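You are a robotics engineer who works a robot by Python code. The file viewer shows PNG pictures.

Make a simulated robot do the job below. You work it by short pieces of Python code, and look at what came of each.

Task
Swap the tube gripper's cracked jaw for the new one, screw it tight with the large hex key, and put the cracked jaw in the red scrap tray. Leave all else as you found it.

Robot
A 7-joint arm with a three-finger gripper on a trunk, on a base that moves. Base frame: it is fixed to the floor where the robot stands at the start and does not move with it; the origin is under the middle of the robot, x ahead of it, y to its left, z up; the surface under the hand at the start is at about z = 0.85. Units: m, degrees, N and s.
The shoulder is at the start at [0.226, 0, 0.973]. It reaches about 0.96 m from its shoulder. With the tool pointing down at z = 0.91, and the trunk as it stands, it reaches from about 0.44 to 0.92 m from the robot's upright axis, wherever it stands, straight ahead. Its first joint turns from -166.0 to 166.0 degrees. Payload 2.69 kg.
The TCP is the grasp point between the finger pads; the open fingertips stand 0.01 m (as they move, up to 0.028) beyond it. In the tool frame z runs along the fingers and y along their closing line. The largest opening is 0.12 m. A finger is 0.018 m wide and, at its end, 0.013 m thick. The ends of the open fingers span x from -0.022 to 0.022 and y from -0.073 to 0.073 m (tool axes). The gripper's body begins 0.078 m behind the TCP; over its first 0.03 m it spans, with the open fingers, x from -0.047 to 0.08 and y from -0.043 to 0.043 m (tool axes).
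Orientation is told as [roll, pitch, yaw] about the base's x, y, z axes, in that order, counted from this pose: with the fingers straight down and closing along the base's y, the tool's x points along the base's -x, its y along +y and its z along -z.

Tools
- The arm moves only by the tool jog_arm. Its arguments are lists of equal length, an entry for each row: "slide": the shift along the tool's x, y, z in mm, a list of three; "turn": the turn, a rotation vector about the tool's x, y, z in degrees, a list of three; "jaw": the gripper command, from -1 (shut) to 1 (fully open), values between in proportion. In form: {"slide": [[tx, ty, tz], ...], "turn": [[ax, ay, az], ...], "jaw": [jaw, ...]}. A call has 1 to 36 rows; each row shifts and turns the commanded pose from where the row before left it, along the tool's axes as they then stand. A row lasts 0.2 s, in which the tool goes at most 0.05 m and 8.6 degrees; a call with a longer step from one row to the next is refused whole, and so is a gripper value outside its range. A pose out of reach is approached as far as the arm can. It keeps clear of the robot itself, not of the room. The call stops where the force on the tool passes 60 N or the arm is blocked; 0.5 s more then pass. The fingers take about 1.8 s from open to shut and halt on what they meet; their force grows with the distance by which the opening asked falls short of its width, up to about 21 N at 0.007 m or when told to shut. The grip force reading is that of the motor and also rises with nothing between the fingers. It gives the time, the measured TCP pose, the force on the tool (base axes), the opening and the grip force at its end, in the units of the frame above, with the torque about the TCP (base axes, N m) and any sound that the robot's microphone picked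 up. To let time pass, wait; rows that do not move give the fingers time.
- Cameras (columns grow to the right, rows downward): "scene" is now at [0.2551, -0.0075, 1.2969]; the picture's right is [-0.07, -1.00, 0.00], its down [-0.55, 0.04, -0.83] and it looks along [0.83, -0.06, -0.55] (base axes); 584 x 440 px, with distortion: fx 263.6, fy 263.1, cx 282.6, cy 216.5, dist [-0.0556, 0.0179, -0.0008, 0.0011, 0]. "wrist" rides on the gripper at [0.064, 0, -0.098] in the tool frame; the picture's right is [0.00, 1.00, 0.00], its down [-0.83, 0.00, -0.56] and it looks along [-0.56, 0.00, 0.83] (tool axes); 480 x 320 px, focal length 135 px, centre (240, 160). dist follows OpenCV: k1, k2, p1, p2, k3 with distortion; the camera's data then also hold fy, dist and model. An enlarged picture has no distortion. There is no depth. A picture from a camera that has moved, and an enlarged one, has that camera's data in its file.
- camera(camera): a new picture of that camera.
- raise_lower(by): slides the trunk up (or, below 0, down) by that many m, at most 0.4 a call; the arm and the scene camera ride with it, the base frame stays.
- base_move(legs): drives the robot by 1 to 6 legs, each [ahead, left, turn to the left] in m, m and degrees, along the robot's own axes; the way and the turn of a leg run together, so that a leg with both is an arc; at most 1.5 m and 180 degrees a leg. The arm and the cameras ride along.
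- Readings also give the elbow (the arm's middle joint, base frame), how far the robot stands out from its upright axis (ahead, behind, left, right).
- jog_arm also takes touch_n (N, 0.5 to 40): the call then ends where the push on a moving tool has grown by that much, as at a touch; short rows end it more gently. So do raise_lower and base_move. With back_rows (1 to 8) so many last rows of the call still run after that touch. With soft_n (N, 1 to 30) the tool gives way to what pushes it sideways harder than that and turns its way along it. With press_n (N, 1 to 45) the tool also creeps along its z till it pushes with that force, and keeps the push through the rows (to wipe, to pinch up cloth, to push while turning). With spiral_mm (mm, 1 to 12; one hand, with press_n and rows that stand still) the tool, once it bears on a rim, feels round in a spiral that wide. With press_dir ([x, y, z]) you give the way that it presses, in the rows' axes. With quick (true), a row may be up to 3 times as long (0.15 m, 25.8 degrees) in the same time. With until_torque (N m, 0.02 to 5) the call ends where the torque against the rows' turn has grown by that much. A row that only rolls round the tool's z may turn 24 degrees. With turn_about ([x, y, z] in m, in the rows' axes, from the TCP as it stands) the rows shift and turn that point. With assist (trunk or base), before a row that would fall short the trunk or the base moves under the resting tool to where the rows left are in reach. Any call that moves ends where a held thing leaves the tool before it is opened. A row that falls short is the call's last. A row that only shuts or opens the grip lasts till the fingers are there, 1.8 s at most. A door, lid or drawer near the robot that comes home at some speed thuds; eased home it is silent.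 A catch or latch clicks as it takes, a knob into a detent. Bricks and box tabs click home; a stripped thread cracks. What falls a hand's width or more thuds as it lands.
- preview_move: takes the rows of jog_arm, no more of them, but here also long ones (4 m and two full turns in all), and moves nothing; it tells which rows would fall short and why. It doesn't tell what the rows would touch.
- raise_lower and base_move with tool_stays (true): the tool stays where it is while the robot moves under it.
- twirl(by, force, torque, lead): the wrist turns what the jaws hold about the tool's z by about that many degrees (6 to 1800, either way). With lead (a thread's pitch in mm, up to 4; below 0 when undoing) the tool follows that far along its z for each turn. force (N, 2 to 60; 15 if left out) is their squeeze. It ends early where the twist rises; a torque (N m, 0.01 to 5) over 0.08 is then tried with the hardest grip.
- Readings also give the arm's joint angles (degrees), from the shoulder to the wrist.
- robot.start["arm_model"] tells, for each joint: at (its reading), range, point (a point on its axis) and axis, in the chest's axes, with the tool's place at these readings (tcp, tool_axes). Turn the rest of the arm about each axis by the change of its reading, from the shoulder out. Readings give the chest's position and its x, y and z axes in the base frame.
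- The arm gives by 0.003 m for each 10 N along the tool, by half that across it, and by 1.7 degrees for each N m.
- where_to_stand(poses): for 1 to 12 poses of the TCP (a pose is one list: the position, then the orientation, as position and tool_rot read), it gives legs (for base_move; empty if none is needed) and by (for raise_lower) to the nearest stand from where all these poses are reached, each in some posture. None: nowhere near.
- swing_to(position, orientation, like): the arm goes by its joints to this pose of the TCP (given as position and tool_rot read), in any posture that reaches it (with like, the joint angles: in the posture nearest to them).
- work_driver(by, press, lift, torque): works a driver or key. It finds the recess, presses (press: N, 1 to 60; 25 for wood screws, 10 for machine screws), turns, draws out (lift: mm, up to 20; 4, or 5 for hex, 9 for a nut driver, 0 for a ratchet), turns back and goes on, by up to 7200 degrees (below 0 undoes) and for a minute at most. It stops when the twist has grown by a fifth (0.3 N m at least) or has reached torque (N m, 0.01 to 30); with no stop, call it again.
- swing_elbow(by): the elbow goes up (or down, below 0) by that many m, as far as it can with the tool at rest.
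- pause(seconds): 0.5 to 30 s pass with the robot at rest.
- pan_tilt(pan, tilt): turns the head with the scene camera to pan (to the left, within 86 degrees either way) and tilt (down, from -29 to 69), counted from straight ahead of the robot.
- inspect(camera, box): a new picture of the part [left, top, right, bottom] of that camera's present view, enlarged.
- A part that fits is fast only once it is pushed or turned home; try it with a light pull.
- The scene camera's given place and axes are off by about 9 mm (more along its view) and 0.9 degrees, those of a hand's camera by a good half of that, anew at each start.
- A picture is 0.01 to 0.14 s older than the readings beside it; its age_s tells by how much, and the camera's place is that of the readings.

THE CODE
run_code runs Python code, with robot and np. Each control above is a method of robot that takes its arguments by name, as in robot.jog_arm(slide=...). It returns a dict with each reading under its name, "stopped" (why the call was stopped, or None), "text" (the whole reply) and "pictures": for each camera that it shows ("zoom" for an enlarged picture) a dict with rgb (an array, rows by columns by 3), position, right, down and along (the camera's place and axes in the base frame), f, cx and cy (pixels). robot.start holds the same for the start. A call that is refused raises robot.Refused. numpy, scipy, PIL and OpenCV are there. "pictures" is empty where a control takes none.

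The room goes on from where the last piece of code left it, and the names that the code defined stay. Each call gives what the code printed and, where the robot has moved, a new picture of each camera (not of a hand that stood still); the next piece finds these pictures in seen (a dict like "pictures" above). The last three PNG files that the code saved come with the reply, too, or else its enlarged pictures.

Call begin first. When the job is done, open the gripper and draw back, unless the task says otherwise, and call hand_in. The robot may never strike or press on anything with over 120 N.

Request:
begin()

```text
The code runs in /workdir/runs/start0.
time_s: 0.0
position: [0.5515, -0.0629, 1.1337]
tool_rot: [-0.1, 0.1, 0.0]
wrist_force: [0.0, -1.0, -0.5]
torque: [-0.04, 0.02, -0.02]
gripper_width: 0.1201
grasp_force: 0.0
joint angles: [-55.3, 123.8, 50.0, 100.3, 44.8, 115.2, 111.8]
elbow: [0.412, 0.2197, 1.1928]
trunk travel left (down, up): [-0.55, 0.063]
robot x, y, heading: [0.0012, 0.0016, 0.3]
stands out: [0.598, 0.306, 0.306, 0.306]
chest position: [0.1263, 0.0003, 0.9726]
chest axes: [[1.0, 0.0, 0.0], [0.0, 1.0, 0.0], [0.0, 0.0, 1.0]]
head pan, tilt: [-4.3, 33.6]
at 0 s; pictures: scene, wrist
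```

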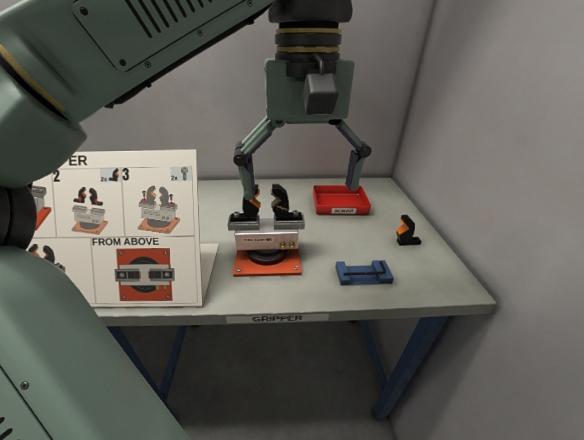

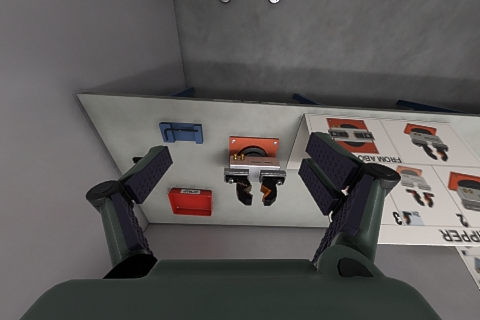

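```python
from PIL import Image
print(robot.start.keys())
print(robot.start["arm_model"])
print({k:v for k,v in robot.start['pictures']['scene'].items() if k!='rgb'})
print({k:v for k,v in robot.start['pictures']['wrist'].items() if k!='rgb'})
r=robot.inspect(camera="scene",box=[210,165,330,285])
r=robot.inspect(camera="scene",box=[20,140,220,315])
r=robot.inspect(camera="scene",box=[305,175,435,295])
```

```text
dict_keys(['stopped', 'text', 'time_s', 'position', 'tool_rot', 'wrist_force', 'torque', 'gripper_width', 'grasp_force', 'joint angles', 'elbow', 'trunk travel left (down, up)', 'robot x, y, heading', 'stands out', 'chest position', 'chest axes', 'head pan, tilt', 'pictures', 'arm_model'])
{'at': [-55.33, 123.76, 50.0, 100.28, 44.77, 115.16, 111.78], 'range': [[-164.0, 164.0], [-66.0, 124.0], [-147.0, 147.0], [2.0, 147.0], [-164.0, 164.0], [-115.0, 115.0], [-172.0, 172.0]], 'point': [[0.1, 0.0, 0.1], [0.1, 0.0, 0.0], [0.1511, 0.0738, 0.06], [0.2853, 0.2204, 0.2189], [0.3431, 0.1428, 0.2907], [0.4253, -0.0628, 0.3952], [0.4253, -0.0629, 0.3252]], 'axis': [[0.0, 0.0, -1.0], [0.8224, -0.5689, 0.0], [0.473, 0.6837, 0.5557], [0.7708, -0.0156, -0.6369], [0.3356, -0.8398, 0.4267], [0.9286, 0.3711, 0.0001], [0.0007, -0.0015, -1.0]], 'slides': [False, False, False, False, False, False, False], 'tcp': [0.4254, -0.0631, 0.1598], 'tool_axes': [[-1.0, 0.0, -0.0007], [0.0, 1.0, -0.0015], [0.0007, -0.0015, -1.0]]}
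{'position': array([ 0.2551, -0.0075,  1.2969]), 'right': array([-0.075 , -0.9972,  0.    ]), 'down': array([-0.5516,  0.0415, -0.833 ]), 'along': array([ 0.8307, -0.0625, -0.5532]), 'f': 263.6, 'cx': 282.6, 'cy': 216.5, 'fy': 263.1, 'dist': array([-0.0556,  0.0179, -0.0008,  0.0011,  0.    ]), 'model': 'radial', 'age_s': 0.035}
{'position': array([ 0.4874, -0.0632,  1.2325]), 'right': array([-0.0029,  1.    , -0.0023]), 'down': array([0.8313, 0.0036, 0.5557]), 'along': array([ 5.558e-01, -3.000e-04, -8.313e-01]), 'f': 134.7, 'cx': 240.0, 'cy': 160.0, 'age_s': 0.04}
at 0 s; pictures: 002_zoom.png, 003_zoom.png, 004_zoom.png
```

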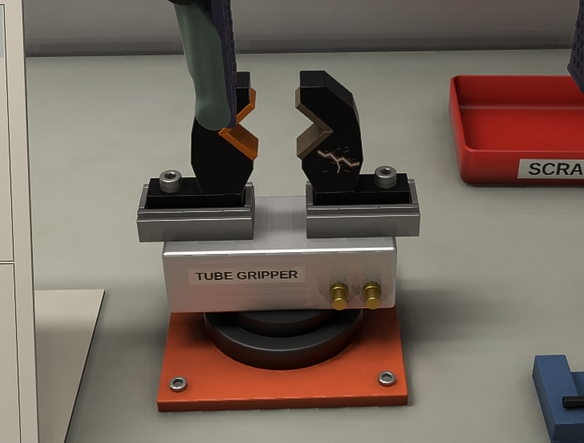

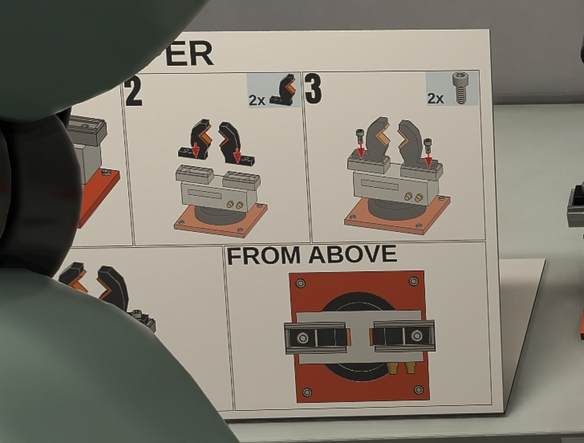

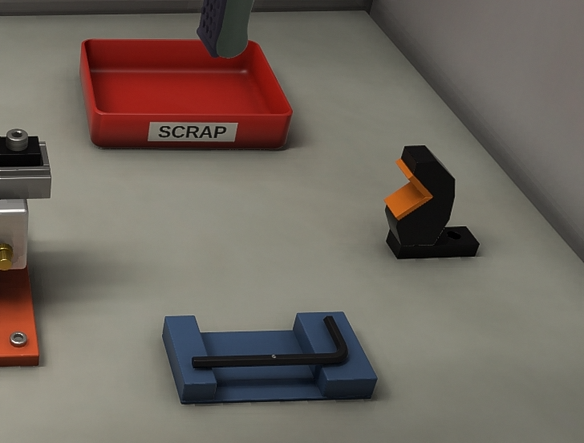

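```python
import cv2, json
from scipy.spatial.transform import Rotation as Rot
def save(img,name,scale=1):
    im=Image.fromarray(np.asarray(img).astype(np.uint8))
    if scale!=1: im=im.resize((int(im.width*scale),int(im.height*scale)),Image.LANCZOS)
    im.save(name)
r=robot.inspect(camera="scene",box=[330,245,400,298]); save(r['pictures']['zoom']['rgb'],'a.png',1.5)
print({k:v for k,v in r['pictures']['zoom'].items() if k!='rgb'})
r=robot.inspect(camera="wrist",box=[290,100,480,250]); save(r['pictures']['zoom']['rgb'],'b.png',1.5)
r=robot.inspect(camera="wrist",box=[150,110,300,220]); save(r['pictures']['zoom']['rgb'],'c.png',1.5)
```

```text
{'position': array([ 0.2551, -0.0075,  1.2969]), 'right': array([-0.075 , -0.9972,  0.    ]), 'down': array([-0.5516,  0.0415, -0.833 ]), 'along': array([ 0.8307, -0.0625, -0.5532]), 'f': 2150.3, 'cx': -387.6, 'cy': -233.5, 'age_s': 0.035}
at 0 s; pictures: a.png, b.png, c.png
```

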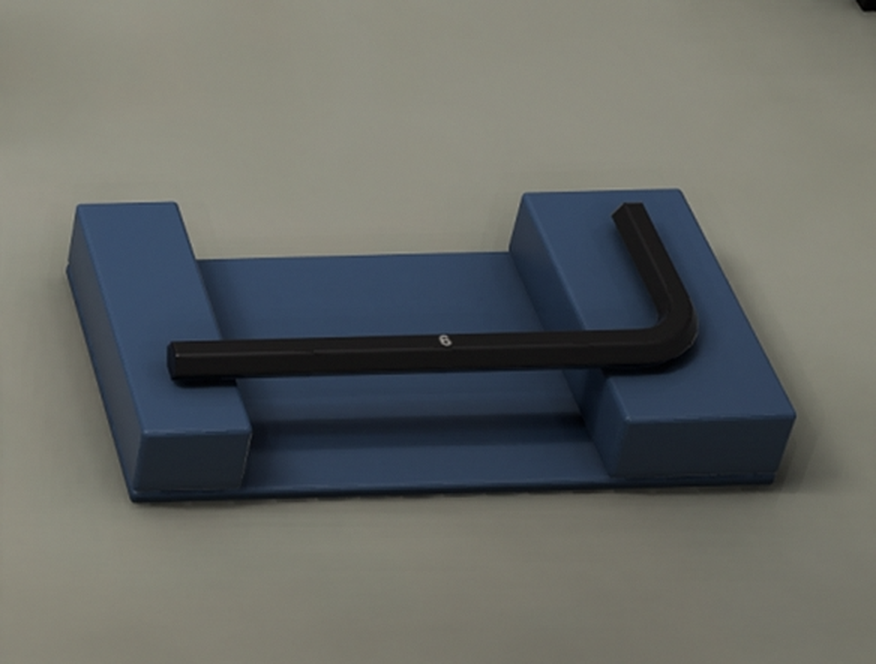

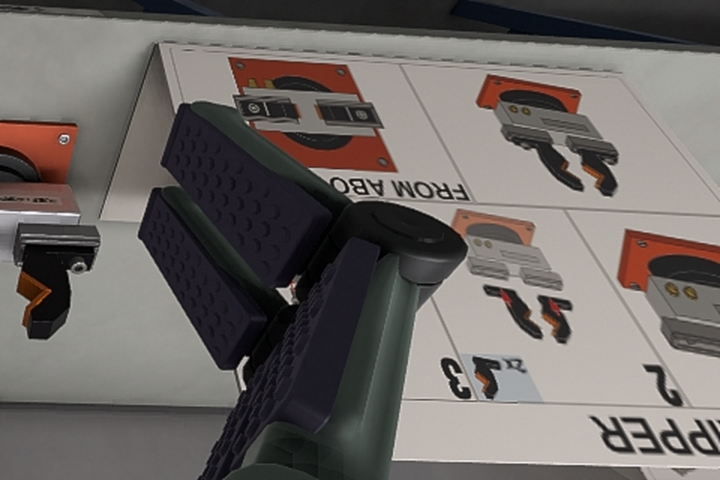

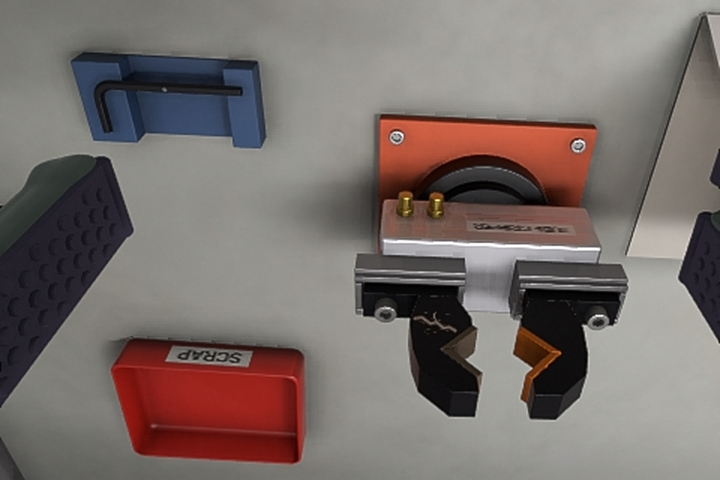

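```python
S0=robot.start['pictures']['scene']; W0=robot.start['pictures']['wrist']
r=robot.pan_tilt(pan=45,tilt=25)
r=robot.camera(camera="scene"); save(r['pictures']['scene']['rgb'],'a.png',1.5)
r=robot.inspect(camera="wrist",box=[380,100,480,320]); save(r['pictures']['zoom']['rgb'],'b.png',1.5)
r=robot.pan_tilt(pan=-10,tilt=36)
print(r['text'])
```

```text
time_s: 3.2
position: [0.5515, -0.063, 1.1336]
tool_rot: [-0.1, 0.1, 0.0]
wrist_force: [-0.3, -1.0, 1.0]
torque: [0.02, -0.01, 0.0]
gripper_width: 0.1201
grasp_force: 0.1
joint angles: [-55.3, 123.8, 50.0, 100.3, 44.8, 115.2, 111.8]
elbow: [0.412, 0.2197, 1.1928]
trunk travel left (down, up): [-0.55, 0.063]
robot x, y, heading: [0.0012, 0.0016, 0.3]
stands out: [0.598, 0.306, 0.306, 0.306]
chest position: [0.1263, 0.0003, 0.9726]
chest axes: [[1.0, 0.0, 0.0], [0.0, 1.0, 0.0], [0.0, 0.0, 1.0]]
head pan, tilt: [-10.0, 36.0]
at 3 s; pictures: scene, wrist, a.png, b.png
```

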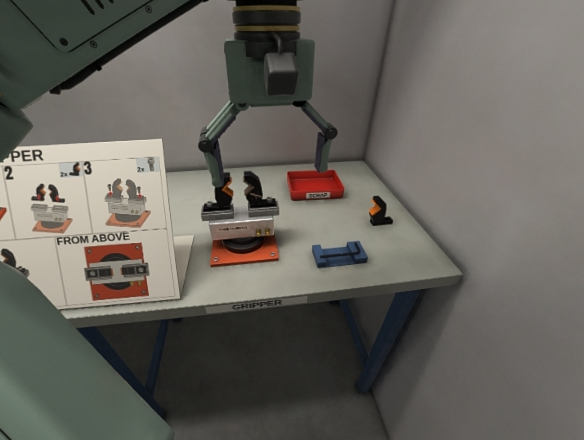

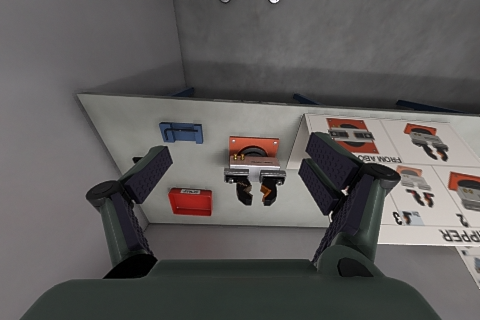

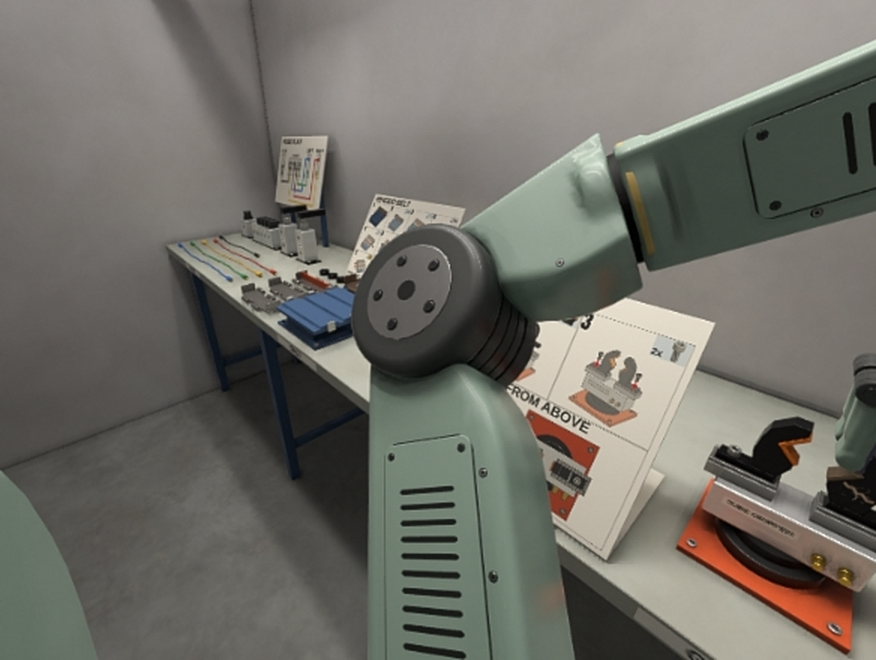

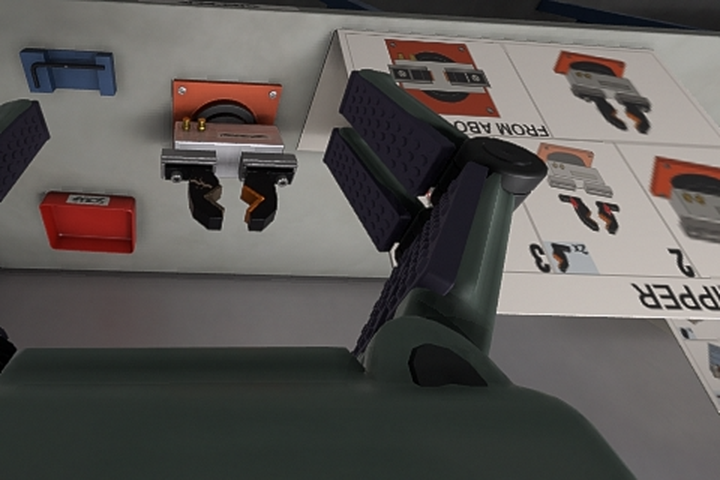

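```python
np.set_printoptions(precision=4,suppress=True,linewidth=160)
R0=np.diag([-1.,1,-1])
def rpy2R(rpy): return Rot.from_euler('xyz',rpy,degrees=True).as_matrix()@R0
def R2rpy(R): return Rot.from_matrix(R@R0.T).as_euler('xyz',degrees=True)
def ray(c,u,v):
    if 'dist' in c and c['dist'] is not None:
        K=np.array([[c['f'],0,c['cx']],[0,c.get('fy',c['f']),c['cy']],[0,0,1]])
        x,y=cv2.undistortPoints(np.array([[[u,v]]],float),K,np.array(c['dist'],float))[0,0]
    else: x,y=(u-c['cx'])/c['f'],(v-c['cy'])/c['f']
    d=x*np.array(c['right'])+y*np.array(c['down'])+np.array(c['along'])
    return np.array(c['position']),d/np.linalg.norm(d)
def tri(obs):
    A=np.zeros((3,3));b=np.zeros(3);rs=[]
    for c,u,v in obs:
        o,d=ray(c,u,v);M=np.eye(3)-np.outer(d,d);A+=M;b+=M@o;rs.append((o,M))
    p=np.linalg.solve(A,b)
    return p,np.array([np.linalg.norm(M@(p-o)) for o,M in rs])*1000
def onz(c,u,v,z):
    o,d=ray(c,u,v);return o+d*(z-o[2])/d[2]
def proj(c,p):
    q=np.array(p)-c['position'];x=q@c['right']/(q@c['along']);y=q@c['down']/(q@c['along'])
    if 'dist' in c and c['dist'] is not None:
        k1,k2,p1,p2,k3=c['dist'];r2=x*x+y*y;s=1+k1*r2+k2*r2*r2+k3*r2**3
        x,y=x*s+2*p1*x*y+p2*(r2+2*x*x),y*s+p1*(r2+2*y*y)+2*p2*x*y
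    return np.array([c['cx']+c['f']*x,c['cy']+c.get('fy',c['f'])*y])
def sc(u,v,box,W): 
    s=(box[2]-box[0])/W
    return box[0]+u*s, box[1]+v*s
# wrist zoom c.png: box [150,110,300,220] -> 720x480 (box widened to 3:2)
def wz(u,v): return 225+(u-360)*165/720,165+(v-240)*110/480
pts={'screwR':((296.6,212),wz(386,314)),'screwL':((237,214),wz(597,322)),
'plateFR':((298.5,267.7),wz(397,137)),'plateFL':((241.5,269.3),wz(579,146)),
'keytip':((345,275),wz(241,91)),'keyshort':((377,263),wz(108,131))}
for k,(a,b) in pts.items(): print(k,*tri([(S0,*a),(W0,*b)]))
for k,a in {'newjaw':(409,244),'tableFR':(496,304),'tableBR':(392,178),'trayFL':(316,215),'trayFR':(370,215),'card':(201,306),'cardback':(219,243)}.items(): print(k,onz(S0,*a,0.85))
```

```text
screwR [ 0.6967 -0.0762  1.0106] [7.2981 7.2981]
screwL [0.7364 0.0473 0.9805] [10.0385 10.0385]
plateFR [ 0.6482 -0.0757  0.904 ] [5.4239 5.4239]
plateFL [0.6631 0.0432 0.8899] [7.308 7.308]
keytip [ 0.6142 -0.1639  0.9125] [5.0671 5.0671]
keyshort [ 0.6307 -0.2352  0.9271] [7.7792 7.7792]
newjaw [ 0.7678 -0.3849  0.85  ]
tableFR [ 0.5627 -0.4764  0.85  ]
tableBR [ 1.1697 -0.5123  0.85  ]
trayFL [ 0.9268 -0.1616  0.85  ]
trayFR [ 0.9141 -0.3293  0.85  ]
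card [0.6083 0.1332 0.85  ]
cardback [0.811  0.1211 0.85  ]
at 3 s; pictures: none, as the robot has not moved
```

```python
ST={'r':r,'jaw':1.0}
def upd(r): 
    ST['r']=r; return r
def pose():
    r=ST['r']; return np.array(r['position'],float),rpy2R(r['tool_rot'])
def brief(r=None):
    r=r or ST['r']
    print('t',r['time_s'],'p',r['position'],'rpy',r['tool_rot'],'F',r['wrist_force'],'T',r['torque'],'w',r['gripper_width'],'g',r['grasp_force'],'stop',r['stopped'])
    print('   q',r['joint angles'],'elbow',r['elbow'],'trunk',r['trunk travel left (down, up)'])
    known=('time_s','position','tool_rot','wrist_force','torque','gripper_width','grasp_force','joint angles','elbow','trunk travel','robot x','stands out','chest','head pan')
    for l in r['text'].split('\n'):
        if not l.startswith(known): print('   >',l)
def rows_for(ways,step=0.025,astep=6,start=None):
    p,R=start if start is not None else pose()
    S=[];T=[]
    for (p1,R1) in ways:
        p1=np.array(p1,float); R1=R if R1 is None else R1
        rv=Rot.from_matrix(R.T@R1).as_rotvec()
        n=max(1,int(np.ceil(np.linalg.norm(p1-p)/step-1e-9)),int(np.ceil(np.degrees(np.linalg.norm(rv))/astep-1e-9)))
        dp=(p1-p)/n; dR=Rot.from_rotvec(rv/n).as_matrix()
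        for i in range(n):
            S.append((R.T@dp*1000).tolist());T.append(np.degrees(rv/n).tolist());R=R@dR
        p=p1
    return S,T
def go(p=None,R=None,jaw=None,step=0.025,astep=6,hold=0,quiet=False,ways=None,**kw):
    if jaw is not None: ST['jaw']=jaw
    if ways is None: ways=[(pose()[0] if p is None else p,R)]
    S,T=rows_for(ways,step,astep)
    S+=[[0,0,0]]*hold;T+=[[0,0,0]]*hold
    for i in range(0,len(S),36):
        r=upd(robot.jog_arm(slide=S[i:i+36],turn=T[i:i+36],jaw=[ST['jaw']]*len(S[i:i+36]),**kw))
        if r['stopped']: break
    if not quiet or r['stopped']: brief(r)
    return r
def prev(ways,start=None):
    S,T=rows_for(ways,0.1,30)
    r=robot.preview_move(slide=S,turn=T,jaw=[ST['jaw']]*len(S)); print(r['text']); return r
VIEWS={}
def zoom(cam,box,name=None,scale=1):
    r=robot.inspect(camera=cam,box=[int(round(b)) for b in box]); c=r['pictures']['zoom']
    c['tp'],c['tR']=pose(); c['cam']=cam
    if name: VIEWS[name]=c; save(c['rgb'],name+'.png',scale)
    return c
def snap(cam):
    c=robot.camera(camera=cam)['pictures'][cam]; c['tp'],c['tR']=pose(); c['cam']=cam; return c
def zoom_at(cam,p,half,name=None,scale=1):
    c=snap(cam); u,v=proj(c,p); H,W=c['rgb'].shape[:2]; hv=half*H/W
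    u=np.clip(u,half,W-half); v=np.clip(v,hv,H-hv)
    return zoom(cam,[u-half,v-hv,u+half,v+hv],name,scale)
r=go([0.66,-0.063,1.134],rpy2R([0,0,0]))
```

```text
t 4.1 p [0.6052, -0.0639, 1.1308] rpy [-0.8, -0.1, -0.2] F [0.3, 0.3, -0.3] T [0.02, 0.02, -0.02] w 0.1201 g 0.0 stop None
   q [-50.2, 123.4, 56.3, 92.5, 50.3, 115.3, 117.8] elbow [0.4356, 0.2052, 1.1913] trunk [-0.55, 0.063]
   > out of reach, approached as far as the arm can: row 3 (row 3: joint 2, 6 at its end (1 is at the shoulder); short by 0.011 m and 1.0 degrees)
   > joints allow a turn about the tool's z of: [50.0, -290.0]
at 4 s; pictures: scene, wrist
```

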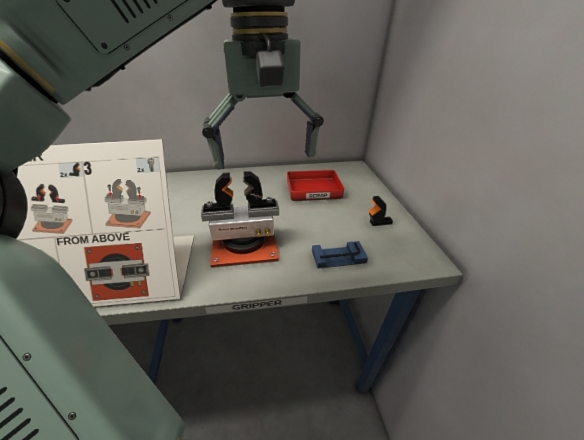

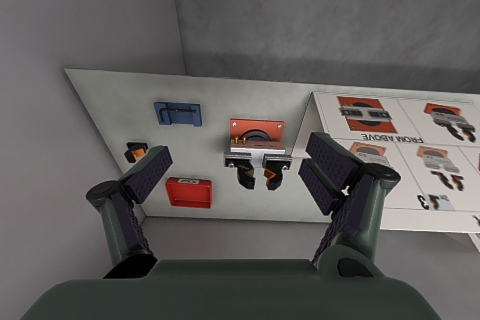

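```python
AM=robot.start['arm_model']
AT=np.array(AM['at']);RG=np.array(AM['range']);PT=np.array(AM['point']);AX=np.array(AM['axis']);AX/=np.linalg.norm(AX,axis=1)[:,None]
def fk(q,chest=None,cR=None,full=False):
    R=np.eye(3);t=np.zeros(3);pts=[];axs=[]
    for i in range(7):
        pts.append(R@PT[i]+t);axs.append(R@AX[i])
        Ri=Rot.from_rotvec(AX[i]*np.radians(q[i]-AT[i])).as_matrix()
        t=t+R@(PT[i]-Ri@PT[i]);R=R@Ri
    p=R@np.array(AM['tcp'])+t;Rt=R@np.array(AM['tool_axes']).T
    chest=np.array(ST['r']['chest position']) if chest is None else np.array(chest)
    cR=np.array(ST['r']['chest axes']).T if cR is None else cR
    if full: return cR@p+chest,cR@Rt,np.array(pts)@cR.T+chest,np.array(axs)@cR.T
    return cR@p+chest,cR@Rt
p,R=fk(ST['r']['joint angles']);print(p,R2rpy(R),pose()[0])
from scipy.optimize import least_squares
def ik(p,R,q0,chest=None,cR=None,reg=2e-5):
    def f(q):
        pp,RR=fk(q,chest,cR)
        return np.r_[pp-p,0.2*Rot.from_matrix(RR@R.T).as_rotvec(),reg*(q-q0)]
    s=least_squares(f,np.clip(q0,RG[:,0]+1.01,RG[:,1]-1.01),bounds=(RG[:,0]+1,RG[:,1]-1))
    return s.x,np.linalg.norm(s.fun[:6])
print(fk(ST['r']['joint angles'],full=True)[2])
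c=zoom_at('wrist',[0.73,-0.01,0.96],45,'w1',2)
c=zoom_at('scene',[0.73,-0.01,0.96],55,'s1',1.5)
```

```text
[ 0.6048 -0.0646  1.1306] [-0.7682 -0.0729 -0.0792] [ 0.6052 -0.0639  1.1308]
[[ 0.2257 -0.0007  1.0735]
 [ 0.2257 -0.0007  0.9735]
 [ 0.2834  0.0685  1.0329]
 [ 0.4338  0.2031  1.188 ]
 [ 0.5017  0.133   1.2586]
 [ 0.6046 -0.0615  1.366 ]
 [ 0.6046 -0.0624  1.296 ]]
at 4 s; pictures: w1.png, s1.png
```

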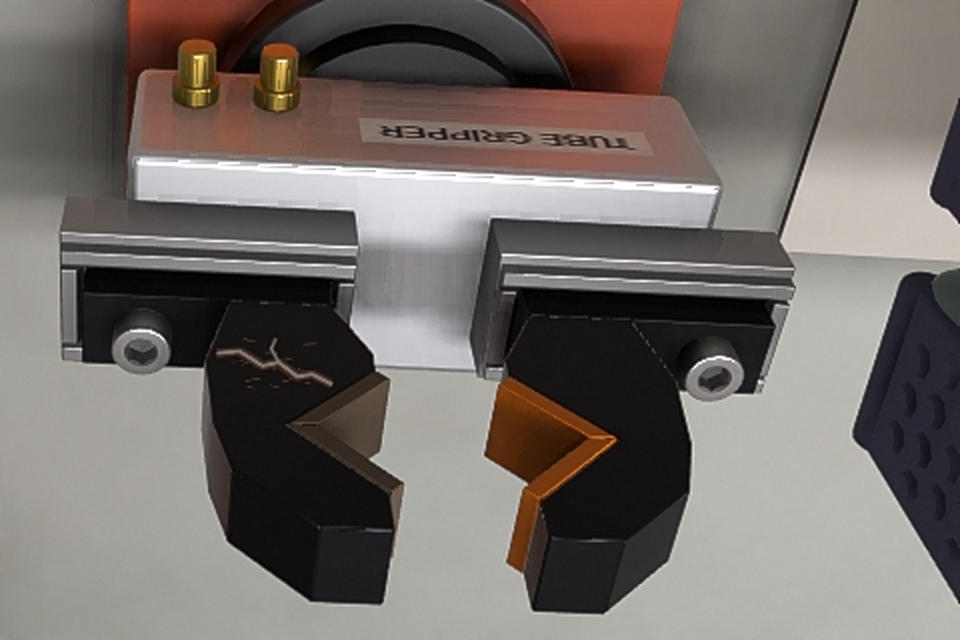

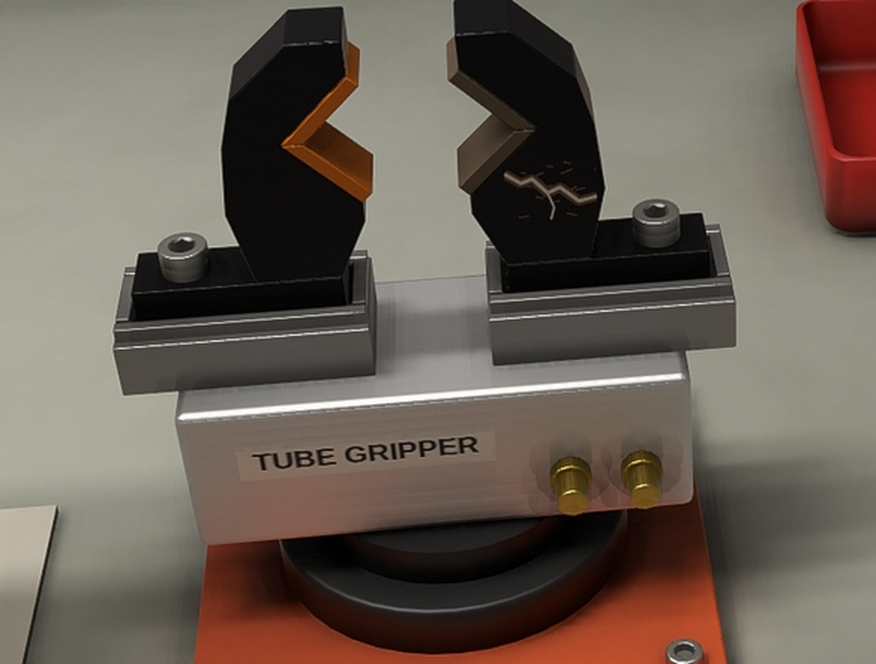

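```python
w1,s1=VIEWS['w1'],VIEWS['s1']
F={'scrR':((141,350),(656,209)),'scrL':((714,379),(181,243)),'vR':((290,426),(533,130)),'vL':((616,438),(281,146)),
'topR_in':((392,527),(455,31)),'topR_out':((317,529),(508,30)),'topL_in':((549,537),(341,41)),'topL_out':((622,541),(286,44)),
'footR_out':((84,292),(709,250)),'footL_out':((773,325),(133,293)),'carR_out':((61,235),(734,302)),'carR_in':((357,247),(491,321))}
for k,(a,b) in F.items(): print(k,*tri([(w1,a[0]/2,a[1]/2),(s1,b[0]/1.5,b[1]/1.5)]))
q0=np.array(ST['r']['joint angles'])
for dz in (0,0.06):
  for z in (1.0,1.05,1.08,1.12,1.16):
    q,e=ik(np.array([0.74,-0.08,z]),rpy2R([0,0,0]),q0,chest=np.array(ST['r']['chest position'])+[0,0,dz]);print(dz,z,q.round(0),round(e,4))
```

```text
scrR [ 0.7046 -0.0761  1.0089] [7.1972 7.1972]
scrL [0.7279 0.0448 0.9917] [10.2294 10.2294]
vR [ 0.7033 -0.0472  1.0344] [8.3527 8.3527]
vL [0.7151 0.0146 1.026 ] [9.678 9.678]
topR_in [ 0.7024 -0.0309  1.0622] [9.0992 9.0992]
topR_out [ 0.7019 -0.0432  1.0624] [8.6904 8.6904]
topL_in [ 0.7123 -0.0034  1.0553] [9.4163 9.4163]
topL_out [0.7157 0.01   1.0532] [9.6781 9.6781]
footR_out [ 0.6967 -0.088   1.0004] [6.6309 6.6309]
footL_out [0.7205 0.0583 0.9822] [10.1456 10.1456]
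carR_out [ 0.6922 -0.0936  0.9867] [6.648 6.648]
carR_in [ 0.7001 -0.0324  0.9804] [8.3463 8.3463]
0 1.0 [-38. 113.  75.  84.  68. 106. 127.] 0.0
0 1.05 [-35. 117.  73.  77.  66. 111. 130.] 0.0
0 1.08 [-34. 119.  72.  72.  65. 113. 131.] 0.0
0 1.12 [-33. 123.  72.  68.  63. 114. 134.] 0.0083
0 1.16 [-34. 123.  67.  67.  65. 114. 134.] 0.0283
0.06 1.0 [-39. 109.  78.  90.  71. 101. 125.] 0.0
0.06 1.05 [-38. 112.  76.  85.  68. 105. 127.] 0.0
0.06 1.08 [-37. 115.  74.  81.  67. 108. 128.] 0.0
0.06 1.12 [-35. 118.  73.  76.  66. 112. 130.] 0.0
0.06 1.16 [-33. 122.  74.  69.  63. 114. 133.] 0.0
at 4 s; pictures: none, as the robot has not moved
```

```python
r=upd(robot.raise_lower(by=0.06));brief()
G=np.array([0.73,-0.02,0.98])
go([0.73,-0.08,1.13],rpy2R([0,0,0]),hold=2)
c=zoom_at('wrist',G,75,'w2',2)
go([0.73,-0.12,1.12],rpy2R([0,0,90]),hold=2)
c=zoom_at('wrist',G,75,'w3',2)
go([0.77,-0.06,1.13],rpy2R([0,0,180]),hold=2)
c=zoom_at('wrist',G,75,'w4',2)
```

```text
t 5.4 p [0.6052, -0.0628, 1.1892] rpy [-0.7, -0.3, 0.0] F [0.6, -0.9, -0.4] T [-0.03, -0.03, 0.02] w 0.1201 g 0.0 stop None
   q [-50.5, 123.6, 56.3, 92.6, 50.3, 115.1, 117.9] elbow [0.4327, 0.2044, 1.2504] trunk [-0.61, 0.003]
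t 7.2 p [0.7298, -0.08, 1.1305] rpy [0.4, -0.1, -0.1] F [0.7, 0.5, 0.1] T [-0.01, -0.03, 0.0] w 0.1201 g 0.1 stop None
   q [-35.6, 119.4, 72.7, 76.3, 63.7, 111.9, 129.7] elbow [0.4954, 0.1539, 1.2202] trunk [-0.61, 0.003]
   > mean force: [0.79, -0.28, -0.45]
   > joints allow a turn about the tool's z of: [40.0, -300.0]
t 10.9 p [0.7305, -0.1197, 1.1234] rpy [0.1, 0.1, 90.2] F [-0.4, -0.7, 0.1] T [-0.01, 0.02, 0.0] w 0.1201 g 0.1 stop None
   q [-31.4, 121.3, 76.9, 75.8, 61.2, 108.5, 37.0] elbow [0.5027, 0.1272, 1.2278] trunk [-0.61, 0.003]
   > mean force: [0.45, -0.18, 0.06]
   > joints allow a turn about the tool's z of: [130.0, -210.0]
t 14.3 p [0.7697, -0.0604, 1.1293] rpy [0.1, 0.1, -179.7] F [0.3, 0.9, 0.1] T [0.03, 0.01, 0.01] w 0.1201 g 0.1 stop None
   q [-33.0, 121.5, 79.8, 66.8, 63.3, 109.9, -41.6] elbow [0.5011, 0.1347, 1.2267] trunk [-0.61, 0.003]
   > mean force: [0.15, -0.19, -0.29]
   > joints allow a turn about the tool's z of: [210.0, -130.0]
at 14 s; pictures: scene, wrist, w2.png, w3.png, w4.png
```

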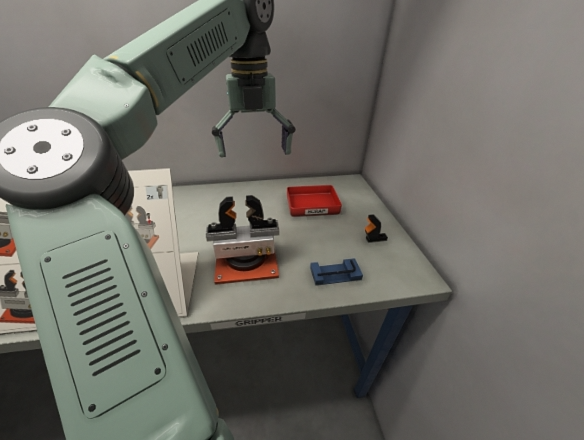

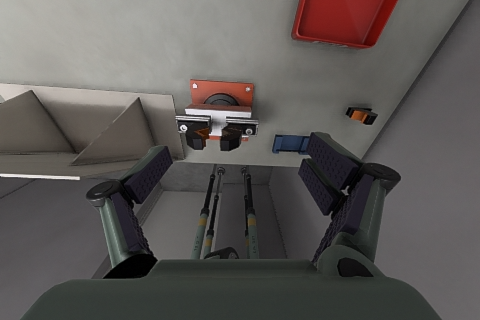

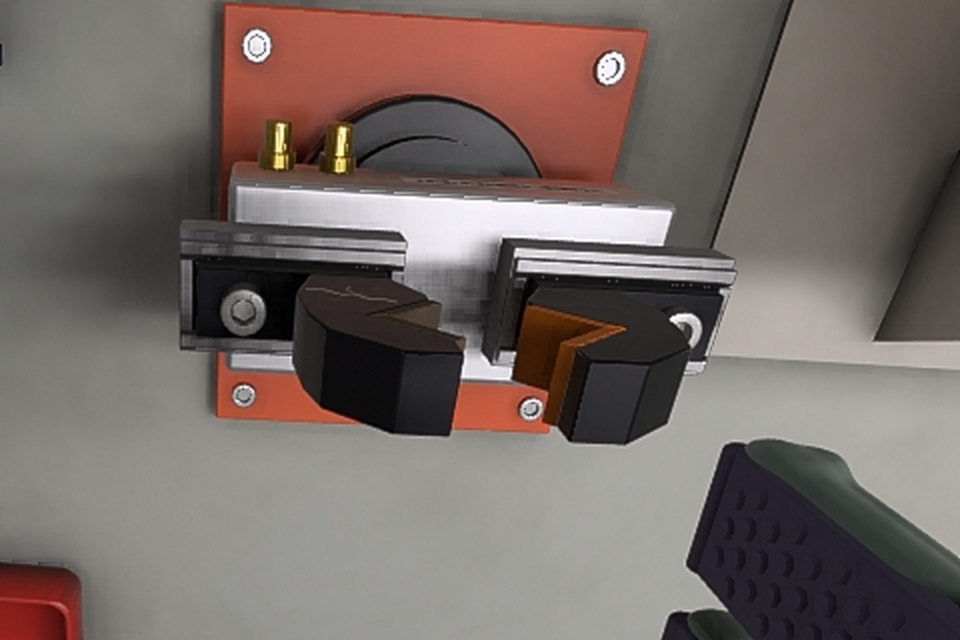

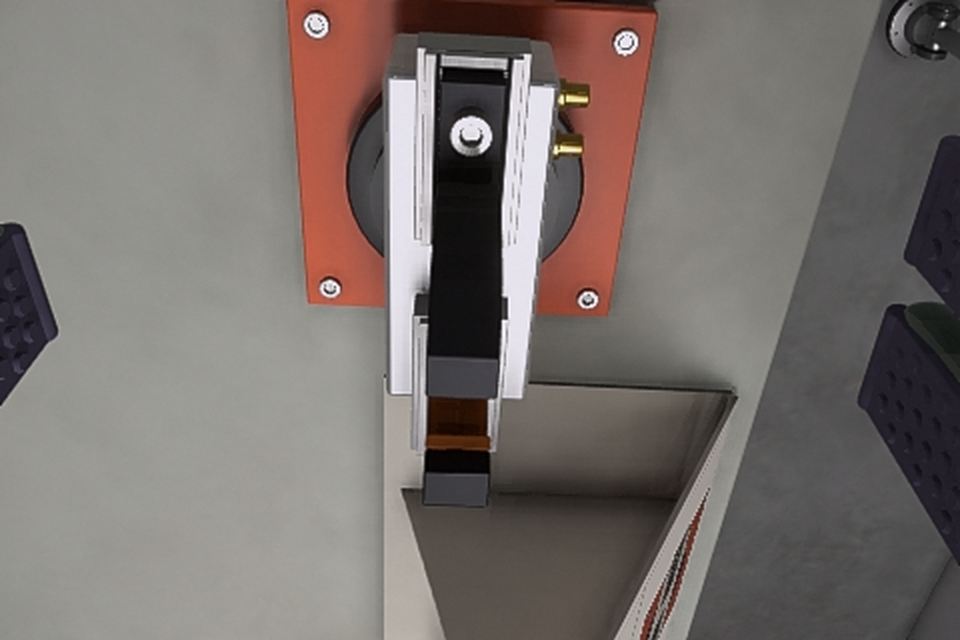

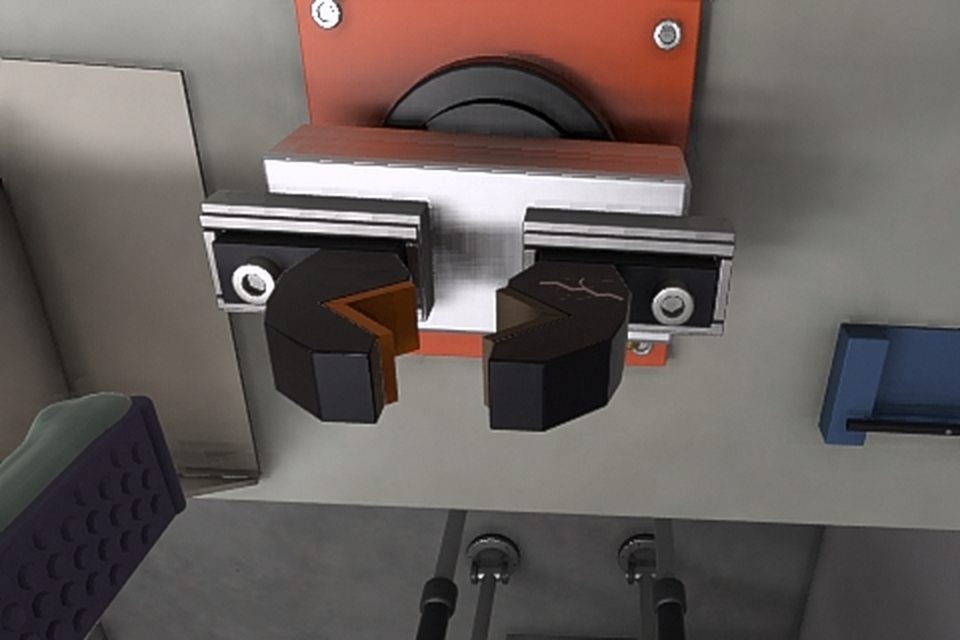

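```python
OBS={'w1':dict(scrR=(141,350),scrL=(714,379),Rif=(392,527),Rof=(317,529),Rib=(383,603),Rob=(311,600),Lif=(549,537),Lof=(622,541),Lib=(533,610),Lob=(604,613)),
'w2':dict(scrR=(240,311),bFR=(257,45),bFL=(610,67),bBR=(243,395),bBL=(531,409),Rif=(462,353),Rof=(402,350),Rib=(449,435),Rob=(392,432),Lif=(587,362),Lof=(650,365),Lib=(568,441),Lob=(626,444)),
'w3':dict(bFR=(626,42),bBR=(316,24),bBL=(330,288),bFL=(588,299),scrR=(470,135),Rof=(499,359),Rob=(429,356),Rif=(497,398),Rib=(427,396),Lif=(489,474),Lib=(424,472),Lof=(487,505),Lob=(423,503)),
'w4':dict(bBL=(326,12),bBR=(667,34),scrR=(673,305),scrL=(254,283),Rib=(490,360),Rob=(546,362),Rif=(491,429),Rof=(543,431),Lib=(371,353),Lob=(313,351),Lif=(376,423),Lof=(322,421))}
def camR(c): return np.array([c['right'],c['down'],c['along']]).T
for k in OBS:
    c=VIEWS[k]; print(k,c['tR'].T@(c['position']-c['tp']),Rot.from_matrix(c['tR'].T@camR(c)).as_rotvec(degrees=True),c['f'],c['cx'],c['cy'])
CAL={'wrist':np.zeros(7),'scene':np.zeros(7)}
def fix(c,x=None):
    x=CAL[c['cam']] if x is None else x
    Rc=camR(c); U,_,Vt=np.linalg.svd(Rc); Rc=U@Vt
    d=dict(c); d['position']=np.array(c['position'])+Rc@x[:3]; R2=Rc@Rot.from_rotvec(x[3:6]).as_matrix()
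    d['right'],d['down'],d['along']=R2.T; d['f']=c['f']*(1+x[6])
    return d
def bundle(OBS,usef=False):
    names=sorted({n for o in OBS.values() for n in o if sum(n in oo for oo in OBS.values())>1})
    P0=[tri([(fix(VIEWS[k]),o[n][0]/2,o[n][1]/2) for k,o in OBS.items() if n in o])[0] for n in names]
    def f(x):
        res=[]
        for k,o in OBS.items():
            c=fix(VIEWS[k],x[:7])
            for n,uv in o.items():
                if n in names: res+=list(proj(c,x[7+3*names.index(n):10+3*names.index(n)])*2-uv)
        return np.r_[res,x[:3]/0.005,x[3:6]/0.01,x[6]/(0.01 if usef else 1e-5)]
    s=least_squares(f,np.r_[CAL['wrist'],np.ravel(P0)],x_scale=0.001)
    print('rms',np.sqrt(np.mean(s.fun[:-7]**2)),'cal mm',s.x[:3]*1000,'deg',np.degrees(s.x[3:6]),'f',s.x[6])
    return s.x[:7],dict(zip(names,s.x[7:].reshape(-1,3))),s
x,P,s=bundle(OBS,True)
x,P,s=bundle(OBS)
CAL['wrist']=x
for k,v in P.items(): print(k,v)
print(s.fun.round(1))
```

```text
w1 [ 0.0644 -0.0012 -0.099 ] [-26.6766 -26.3145  86.6715] 718.6 117.3 144.0
w2 [ 0.0636 -0.0006 -0.0997] [-26.3333 -26.2115  86.8966] 431.2 134.4 310.4
w3 [ 0.0646  0.0003 -0.097 ] [-26.7603 -26.4248  86.8649] 431.2 243.2 156.8
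w4 [ 0.0642  0.0001 -0.0996] [-26.5087 -26.2686  87.173 ] 431.2 307.2 243.2
rms 1.1374446579861353 cal mm [  2.6367   6.7122 -10.2524] deg [-0.2548  0.0819  0.4086] f -0.0012173881531676446
rms 1.1377274661074672 cal mm [  2.6182   6.61   -10.3605] deg [-0.2526  0.0875  0.4006] f -4.717770246003573e-09
Lib [ 0.7444 -0.0055  1.0501]
Lif [ 0.7254 -0.0046  1.0502]
Lob [0.7452 0.0082 1.05  ]
Lof [0.7261 0.009  1.0503]
Rib [ 0.7426 -0.034   1.0503]
Rif [ 0.7233 -0.0332  1.0501]
Rob [ 0.7418 -0.0476  1.0503]
Rof [ 0.7228 -0.0468  1.0508]
bBL [0.8013 0.0419 0.8746]
bBR [ 0.7941 -0.0855  0.8755]
bFL [0.6737 0.0478 0.8773]
bFR [ 0.667  -0.0784  0.8778]
scrL [0.7385 0.0452 0.986 ]
scrR [ 0.7306 -0.0834  0.9865]
[-0.5 -0.4  0.6  0.1  1.   0.8  1.6 -0.8 -0.4  0.   0.1 -0.4  0.5  0.7  1.8  0.2 -0.6 -0.  -0.  -0.2  2.2  1.1  0.1  0.2  0.1  0.2  0.5  0.7  0.5  0.3  0.7
 -1.   0.5  1.1  0.4 -0.6  0.  -0.4  2.2 -1.  -0.9 -1.1  0.8 -0.2 -0.4 -0.7  0.2 -0.1 -1.  -1.6 -1.5 -1.8  0.2 -0.1 -0.8 -1.8 -1.2 -0.7 -2.9 -1.1 -1.5 -1.7
 -2.  -1.2 -1.8 -1.4 -1.8 -1.7 -2.2  0.6 -1.6  0.2 -0.8  1.3 -1.2  1.3 -0.   1.8  0.8 -0.2 -0.9  1.5 -0.8  2.2  1.1  0.9  2.3  1.6 -0.9  1.5 -0.4  0.7  2.2
  0.3  1.8  0.4  0.5  1.3 -2.1 -0.4  0.2  0.7 -0. ]
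at 14 s; pictures: none, as the robot has not moved
```

```python
def Rdir(az,tilt,spin=0):
    # tool z points to heading az (deg), tilted from straight down by tilt; camera (tool x) on the upper side
    a=np.radians(az);t=np.radians(tilt)
    h=np.array([np.cos(a),np.sin(a),0]);z=h*np.sin(t)+np.array([0,0,-np.cos(t)]);x=h*np.cos(t)+np.array([0,0,np.sin(t)])
    return np.array([x,np.cross(z,x),z]).T@Rot.from_euler('z',spin,degrees=True).as_matrix()
q0=np.array(ST['r']['joint angles'])
S=np.array([0.7306,-0.0834,0.975])
for az in (0,20,45,70,90):
  for t in (45,75,90):
    R=Rdir(az,t); p=S+[0,0,0.05]-0.02*R[:,2]
    q,e=ik(p,R,q0); print(az,t,q.round(0),round(e,4),fk(q,full=True)[2][[3,5]].round(2).tolist())
```

```text
0 45 [-54. 106.  67. 128. 107.  88. -77.] 0.0 [[0.45, 0.26, 1.14], [0.55, -0.08, 1.21]]
0 75 [-56.  95.  79. 146. 153.  91. -89.] 0.0003 [[0.45, 0.28, 1.07], [0.48, -0.08, 1.09]]
0 90 [ -49.  123.   99.  146.  163.   91. -122.] 0.0179 [[0.45, 0.21, 1.22], [0.48, -0.1, 1.04]]
20 45 [-46. 116.  74. 123. 104.  96. -99.] 0.0 [[0.47, 0.21, 1.2], [0.56, -0.15, 1.21]]
20 75 [ -40.  113.   87.  138.  140.  110. -112.] 0.0 [[0.5, 0.18, 1.17], [0.5, -0.17, 1.09]]
20 90 [ -32.  122.  105.  140.  150.  114. -127.] 0.0 [[0.51, 0.14, 1.22], [0.49, -0.17, 1.03]]
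45 45 [ -33.  123.   85.  111.   96.  107. -119.] 0.0 [[0.5, 0.13, 1.23], [0.6, -0.21, 1.21]]
45 75 [ -26.  123.   97.  122.  119.  114. -128.] 0.0275 [[0.51, 0.1, 1.22], [0.56, -0.23, 1.1]]
45 90 [ -25.  123.  105.  125.  132.  114. -129.] 0.0566 [[0.52, 0.1, 1.22], [0.55, -0.22, 1.06]]
70 45 [ -24.  123.   93.   97.   88.  114. -134.] 0.0153 [[0.52, 0.09, 1.23], [0.67, -0.24, 1.21]]
70 75 [ -15.  123.  109.  101.  104.  114. -137.] 0.0735 [[0.53, 0.05, 1.22], [0.65, -0.28, 1.1]]
70 90 [  13.  123.  146.   85.   97.  114. -139.] 0.0851 [[0.53, -0.09, 1.2], [0.7, -0.33, 0.99]]
90 45 [ -19.  123.  100.   86.   79.  114. -146.] 0.0396 [[0.53, 0.07, 1.22], [0.72, -0.24, 1.2]]
90 75 [  12.  123.  146.   70.   79.  114. -138.] 0.079 [[0.53, -0.09, 1.2], [0.76, -0.33, 1.06]]
90 90 [  12.  123.  146.   77.   87.  114. -139.] 0.0965 [[0.53, -0.08, 1.2], [0.74, -0.32, 1.03]]
at 14 s; pictures: none, as the robot has not moved
```

```python
rng=np.random.default_rng(0)
def iks(p,R,n=25,chest=None):
    out=[]
    for i in range(n):
        q,e=ik(p,R,rng.uniform(RG[:,0],RG[:,1]),chest=chest,reg=1e-6)
        if e<1e-3:
            el=fk(q,chest,full=True)[2][3]; m=np.min(np.minimum(q-RG[:,0],RG[:,1]-q))
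            out.append((q,el,m))
    return sorted(out,key=lambda o:-o[2])
for az in (60,90):
    R=Rdir(az,80); p=S+[0,0,0.05]-0.02*R[:,2]
    print(az)
    for q,el,m in iks(p,R,20)[:8]: print('  ',q.round(0),el.round(2),round(m))
go([0.70,-0.08,1.13],Rdir(0,20),hold=1,quiet=True)
go([0.64,-0.08,1.06],Rdir(10,50),hold=2)
c=zoom_at('wrist',G,75,'w5',2)
```

```text
60
   [ 87.  72. -70. 107. -44.  57. -52.] [ 0.27 -0.34  0.93] 40
   [ 86.  69. -67. 107. -48.  59. -50.] [ 0.28 -0.34  0.91] 40
   [ 66.  47. -35. 107. -74.  84. -36.] [ 0.36 -0.25  0.81] 31
   [ 59.  44. -26. 107. -78.  89. -34.] [ 0.38 -0.23  0.8 ] 26
   [ 92. 100. -92. 107.   0.  46. -87.] [ 0.25 -0.36  1.09] 24
   [  40.   41.   -2.  107.   93. -102.  147.] [ 0.43 -0.17  0.78] 13
   [  90.  113. -102.  107.   21.   48. -104.] [ 0.26 -0.33  1.17] 11
   [-102.  -56.  128.  107.  118.  -71.  139.] [ 0.32 -0.3   0.85] 10
90
   [ 65.  71. -57.  77. 143. -94. 115.] [ 0.4  -0.3   0.93] 21
   [  55.   61.  -36.   77.  127. -104.  124.] [ 0.43 -0.26  0.88] 11
   [ 70.  81. -73.  77. 156. -89. 105.] [ 0.38 -0.32  0.99] 8
   [  66.  117. -121.   77. -155.  -89.   69.] [ 0.39 -0.29  1.18] 7
   [-122.  -63.  139.   77.  130. -102.  122.] [ 0.42 -0.27  0.89] 3
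   [-121.  -64.  136.   77.  -47.  100.  -59.] [ 0.42 -0.28  0.9 ] 2
   [-120.  -65.  135.   77.  -47.  100.  -59.] [ 0.42 -0.28  0.9 ] 1
   [  69.  111. -112.   77. -163.  -87.   75.] [ 0.38 -0.31  1.15] 1
t 17.8 p [0.6398, -0.0816, 1.061] rpy [0.0, 49.7, -170.1] F [-0.6, 0.5, 1.1] T [-0.03, 0.01, -0.02] w 0.1201 g 0.0 stop None
   q [-55.1, 113.0, 60.2, 139.3, 102.4, 97.9, -96.6] elbow [0.4375, 0.2474, 1.1895] trunk [-0.61, 0.003]
   > mean force: [-0.74, -0.21, -0.23]
   > joints allow a turn about the tool's z of: [270.0, -80.0]
at 18 s; pictures: scene, wrist, w5.png
```

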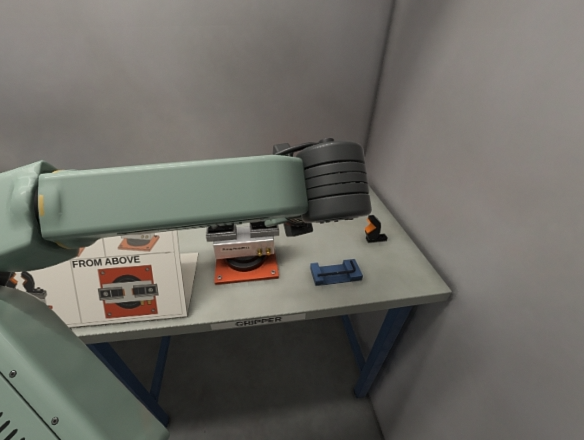

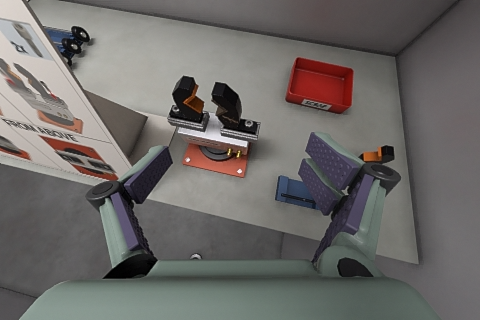

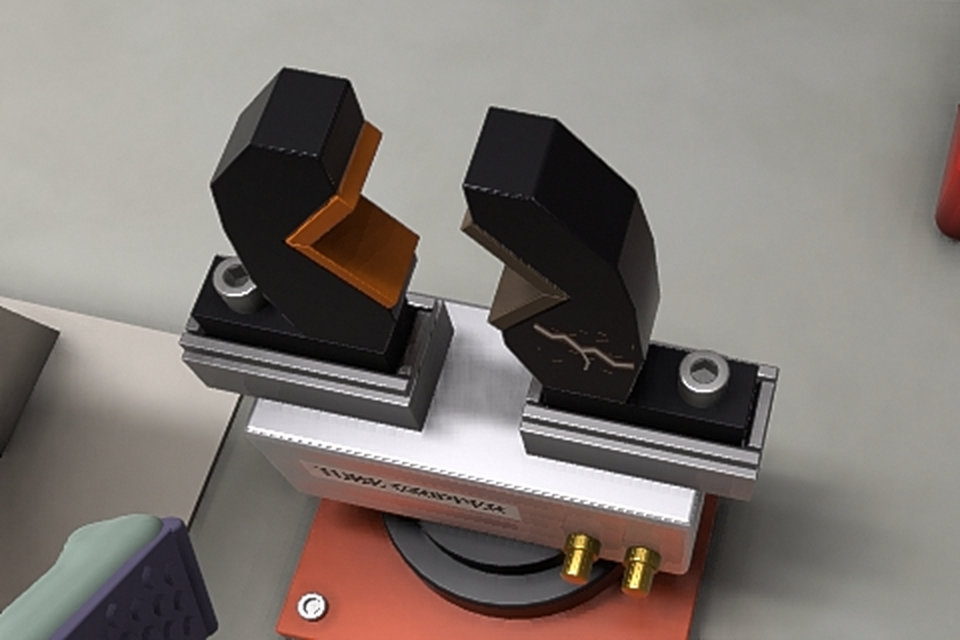

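```python
OBS['w5']=dict(scrR=(704,372),scrL=(236,277),bFL=(313,605),Rif=(465,187),Rof=(533,197),Rib=(491,107),Rob=(555,118),Lif=(319,155),Lof=(250,147),Lib=(349,79),Lob=(284,68))
x,P,s=bundle(OBS)
CAL['wrist']=x
go([0.665,-0.085,0.99],Rdir(15,72),hold=2)
c=zoom_at('wrist',[0.73,-0.05,0.98],70,'w6',2)
```

```text
rms 1.2980513715349924 cal mm [ 2.5606 -2.8434  3.2244] deg [-0.4637  0.1213  0.3646] f -6.191507447140613e-08
t 18.8 p [0.6588, -0.0824, 1.0119] rpy [-1.0, 64.9, -167.4] F [-0.8, 0.4, -0.3] T [-0.01, 0.0, -0.01] w 0.1201 g 0.1 stop None
   q [-48.6, 115.1, 78.9, 146.8, 126.5, 101.9, -112.7] elbow [0.4679, 0.2177, 1.1939] trunk [-0.61, 0.003]
   > out of reach, approached as far as the arm can: row 3 (row 3: joint 4 at its end (1 is at the shoulder); short by 0.006 m and 2.0 degrees)
   > joints allow a turn about the tool's z of: [290.0, -70.0]
at 19 s; pictures: scene, wrist, w6.png
```

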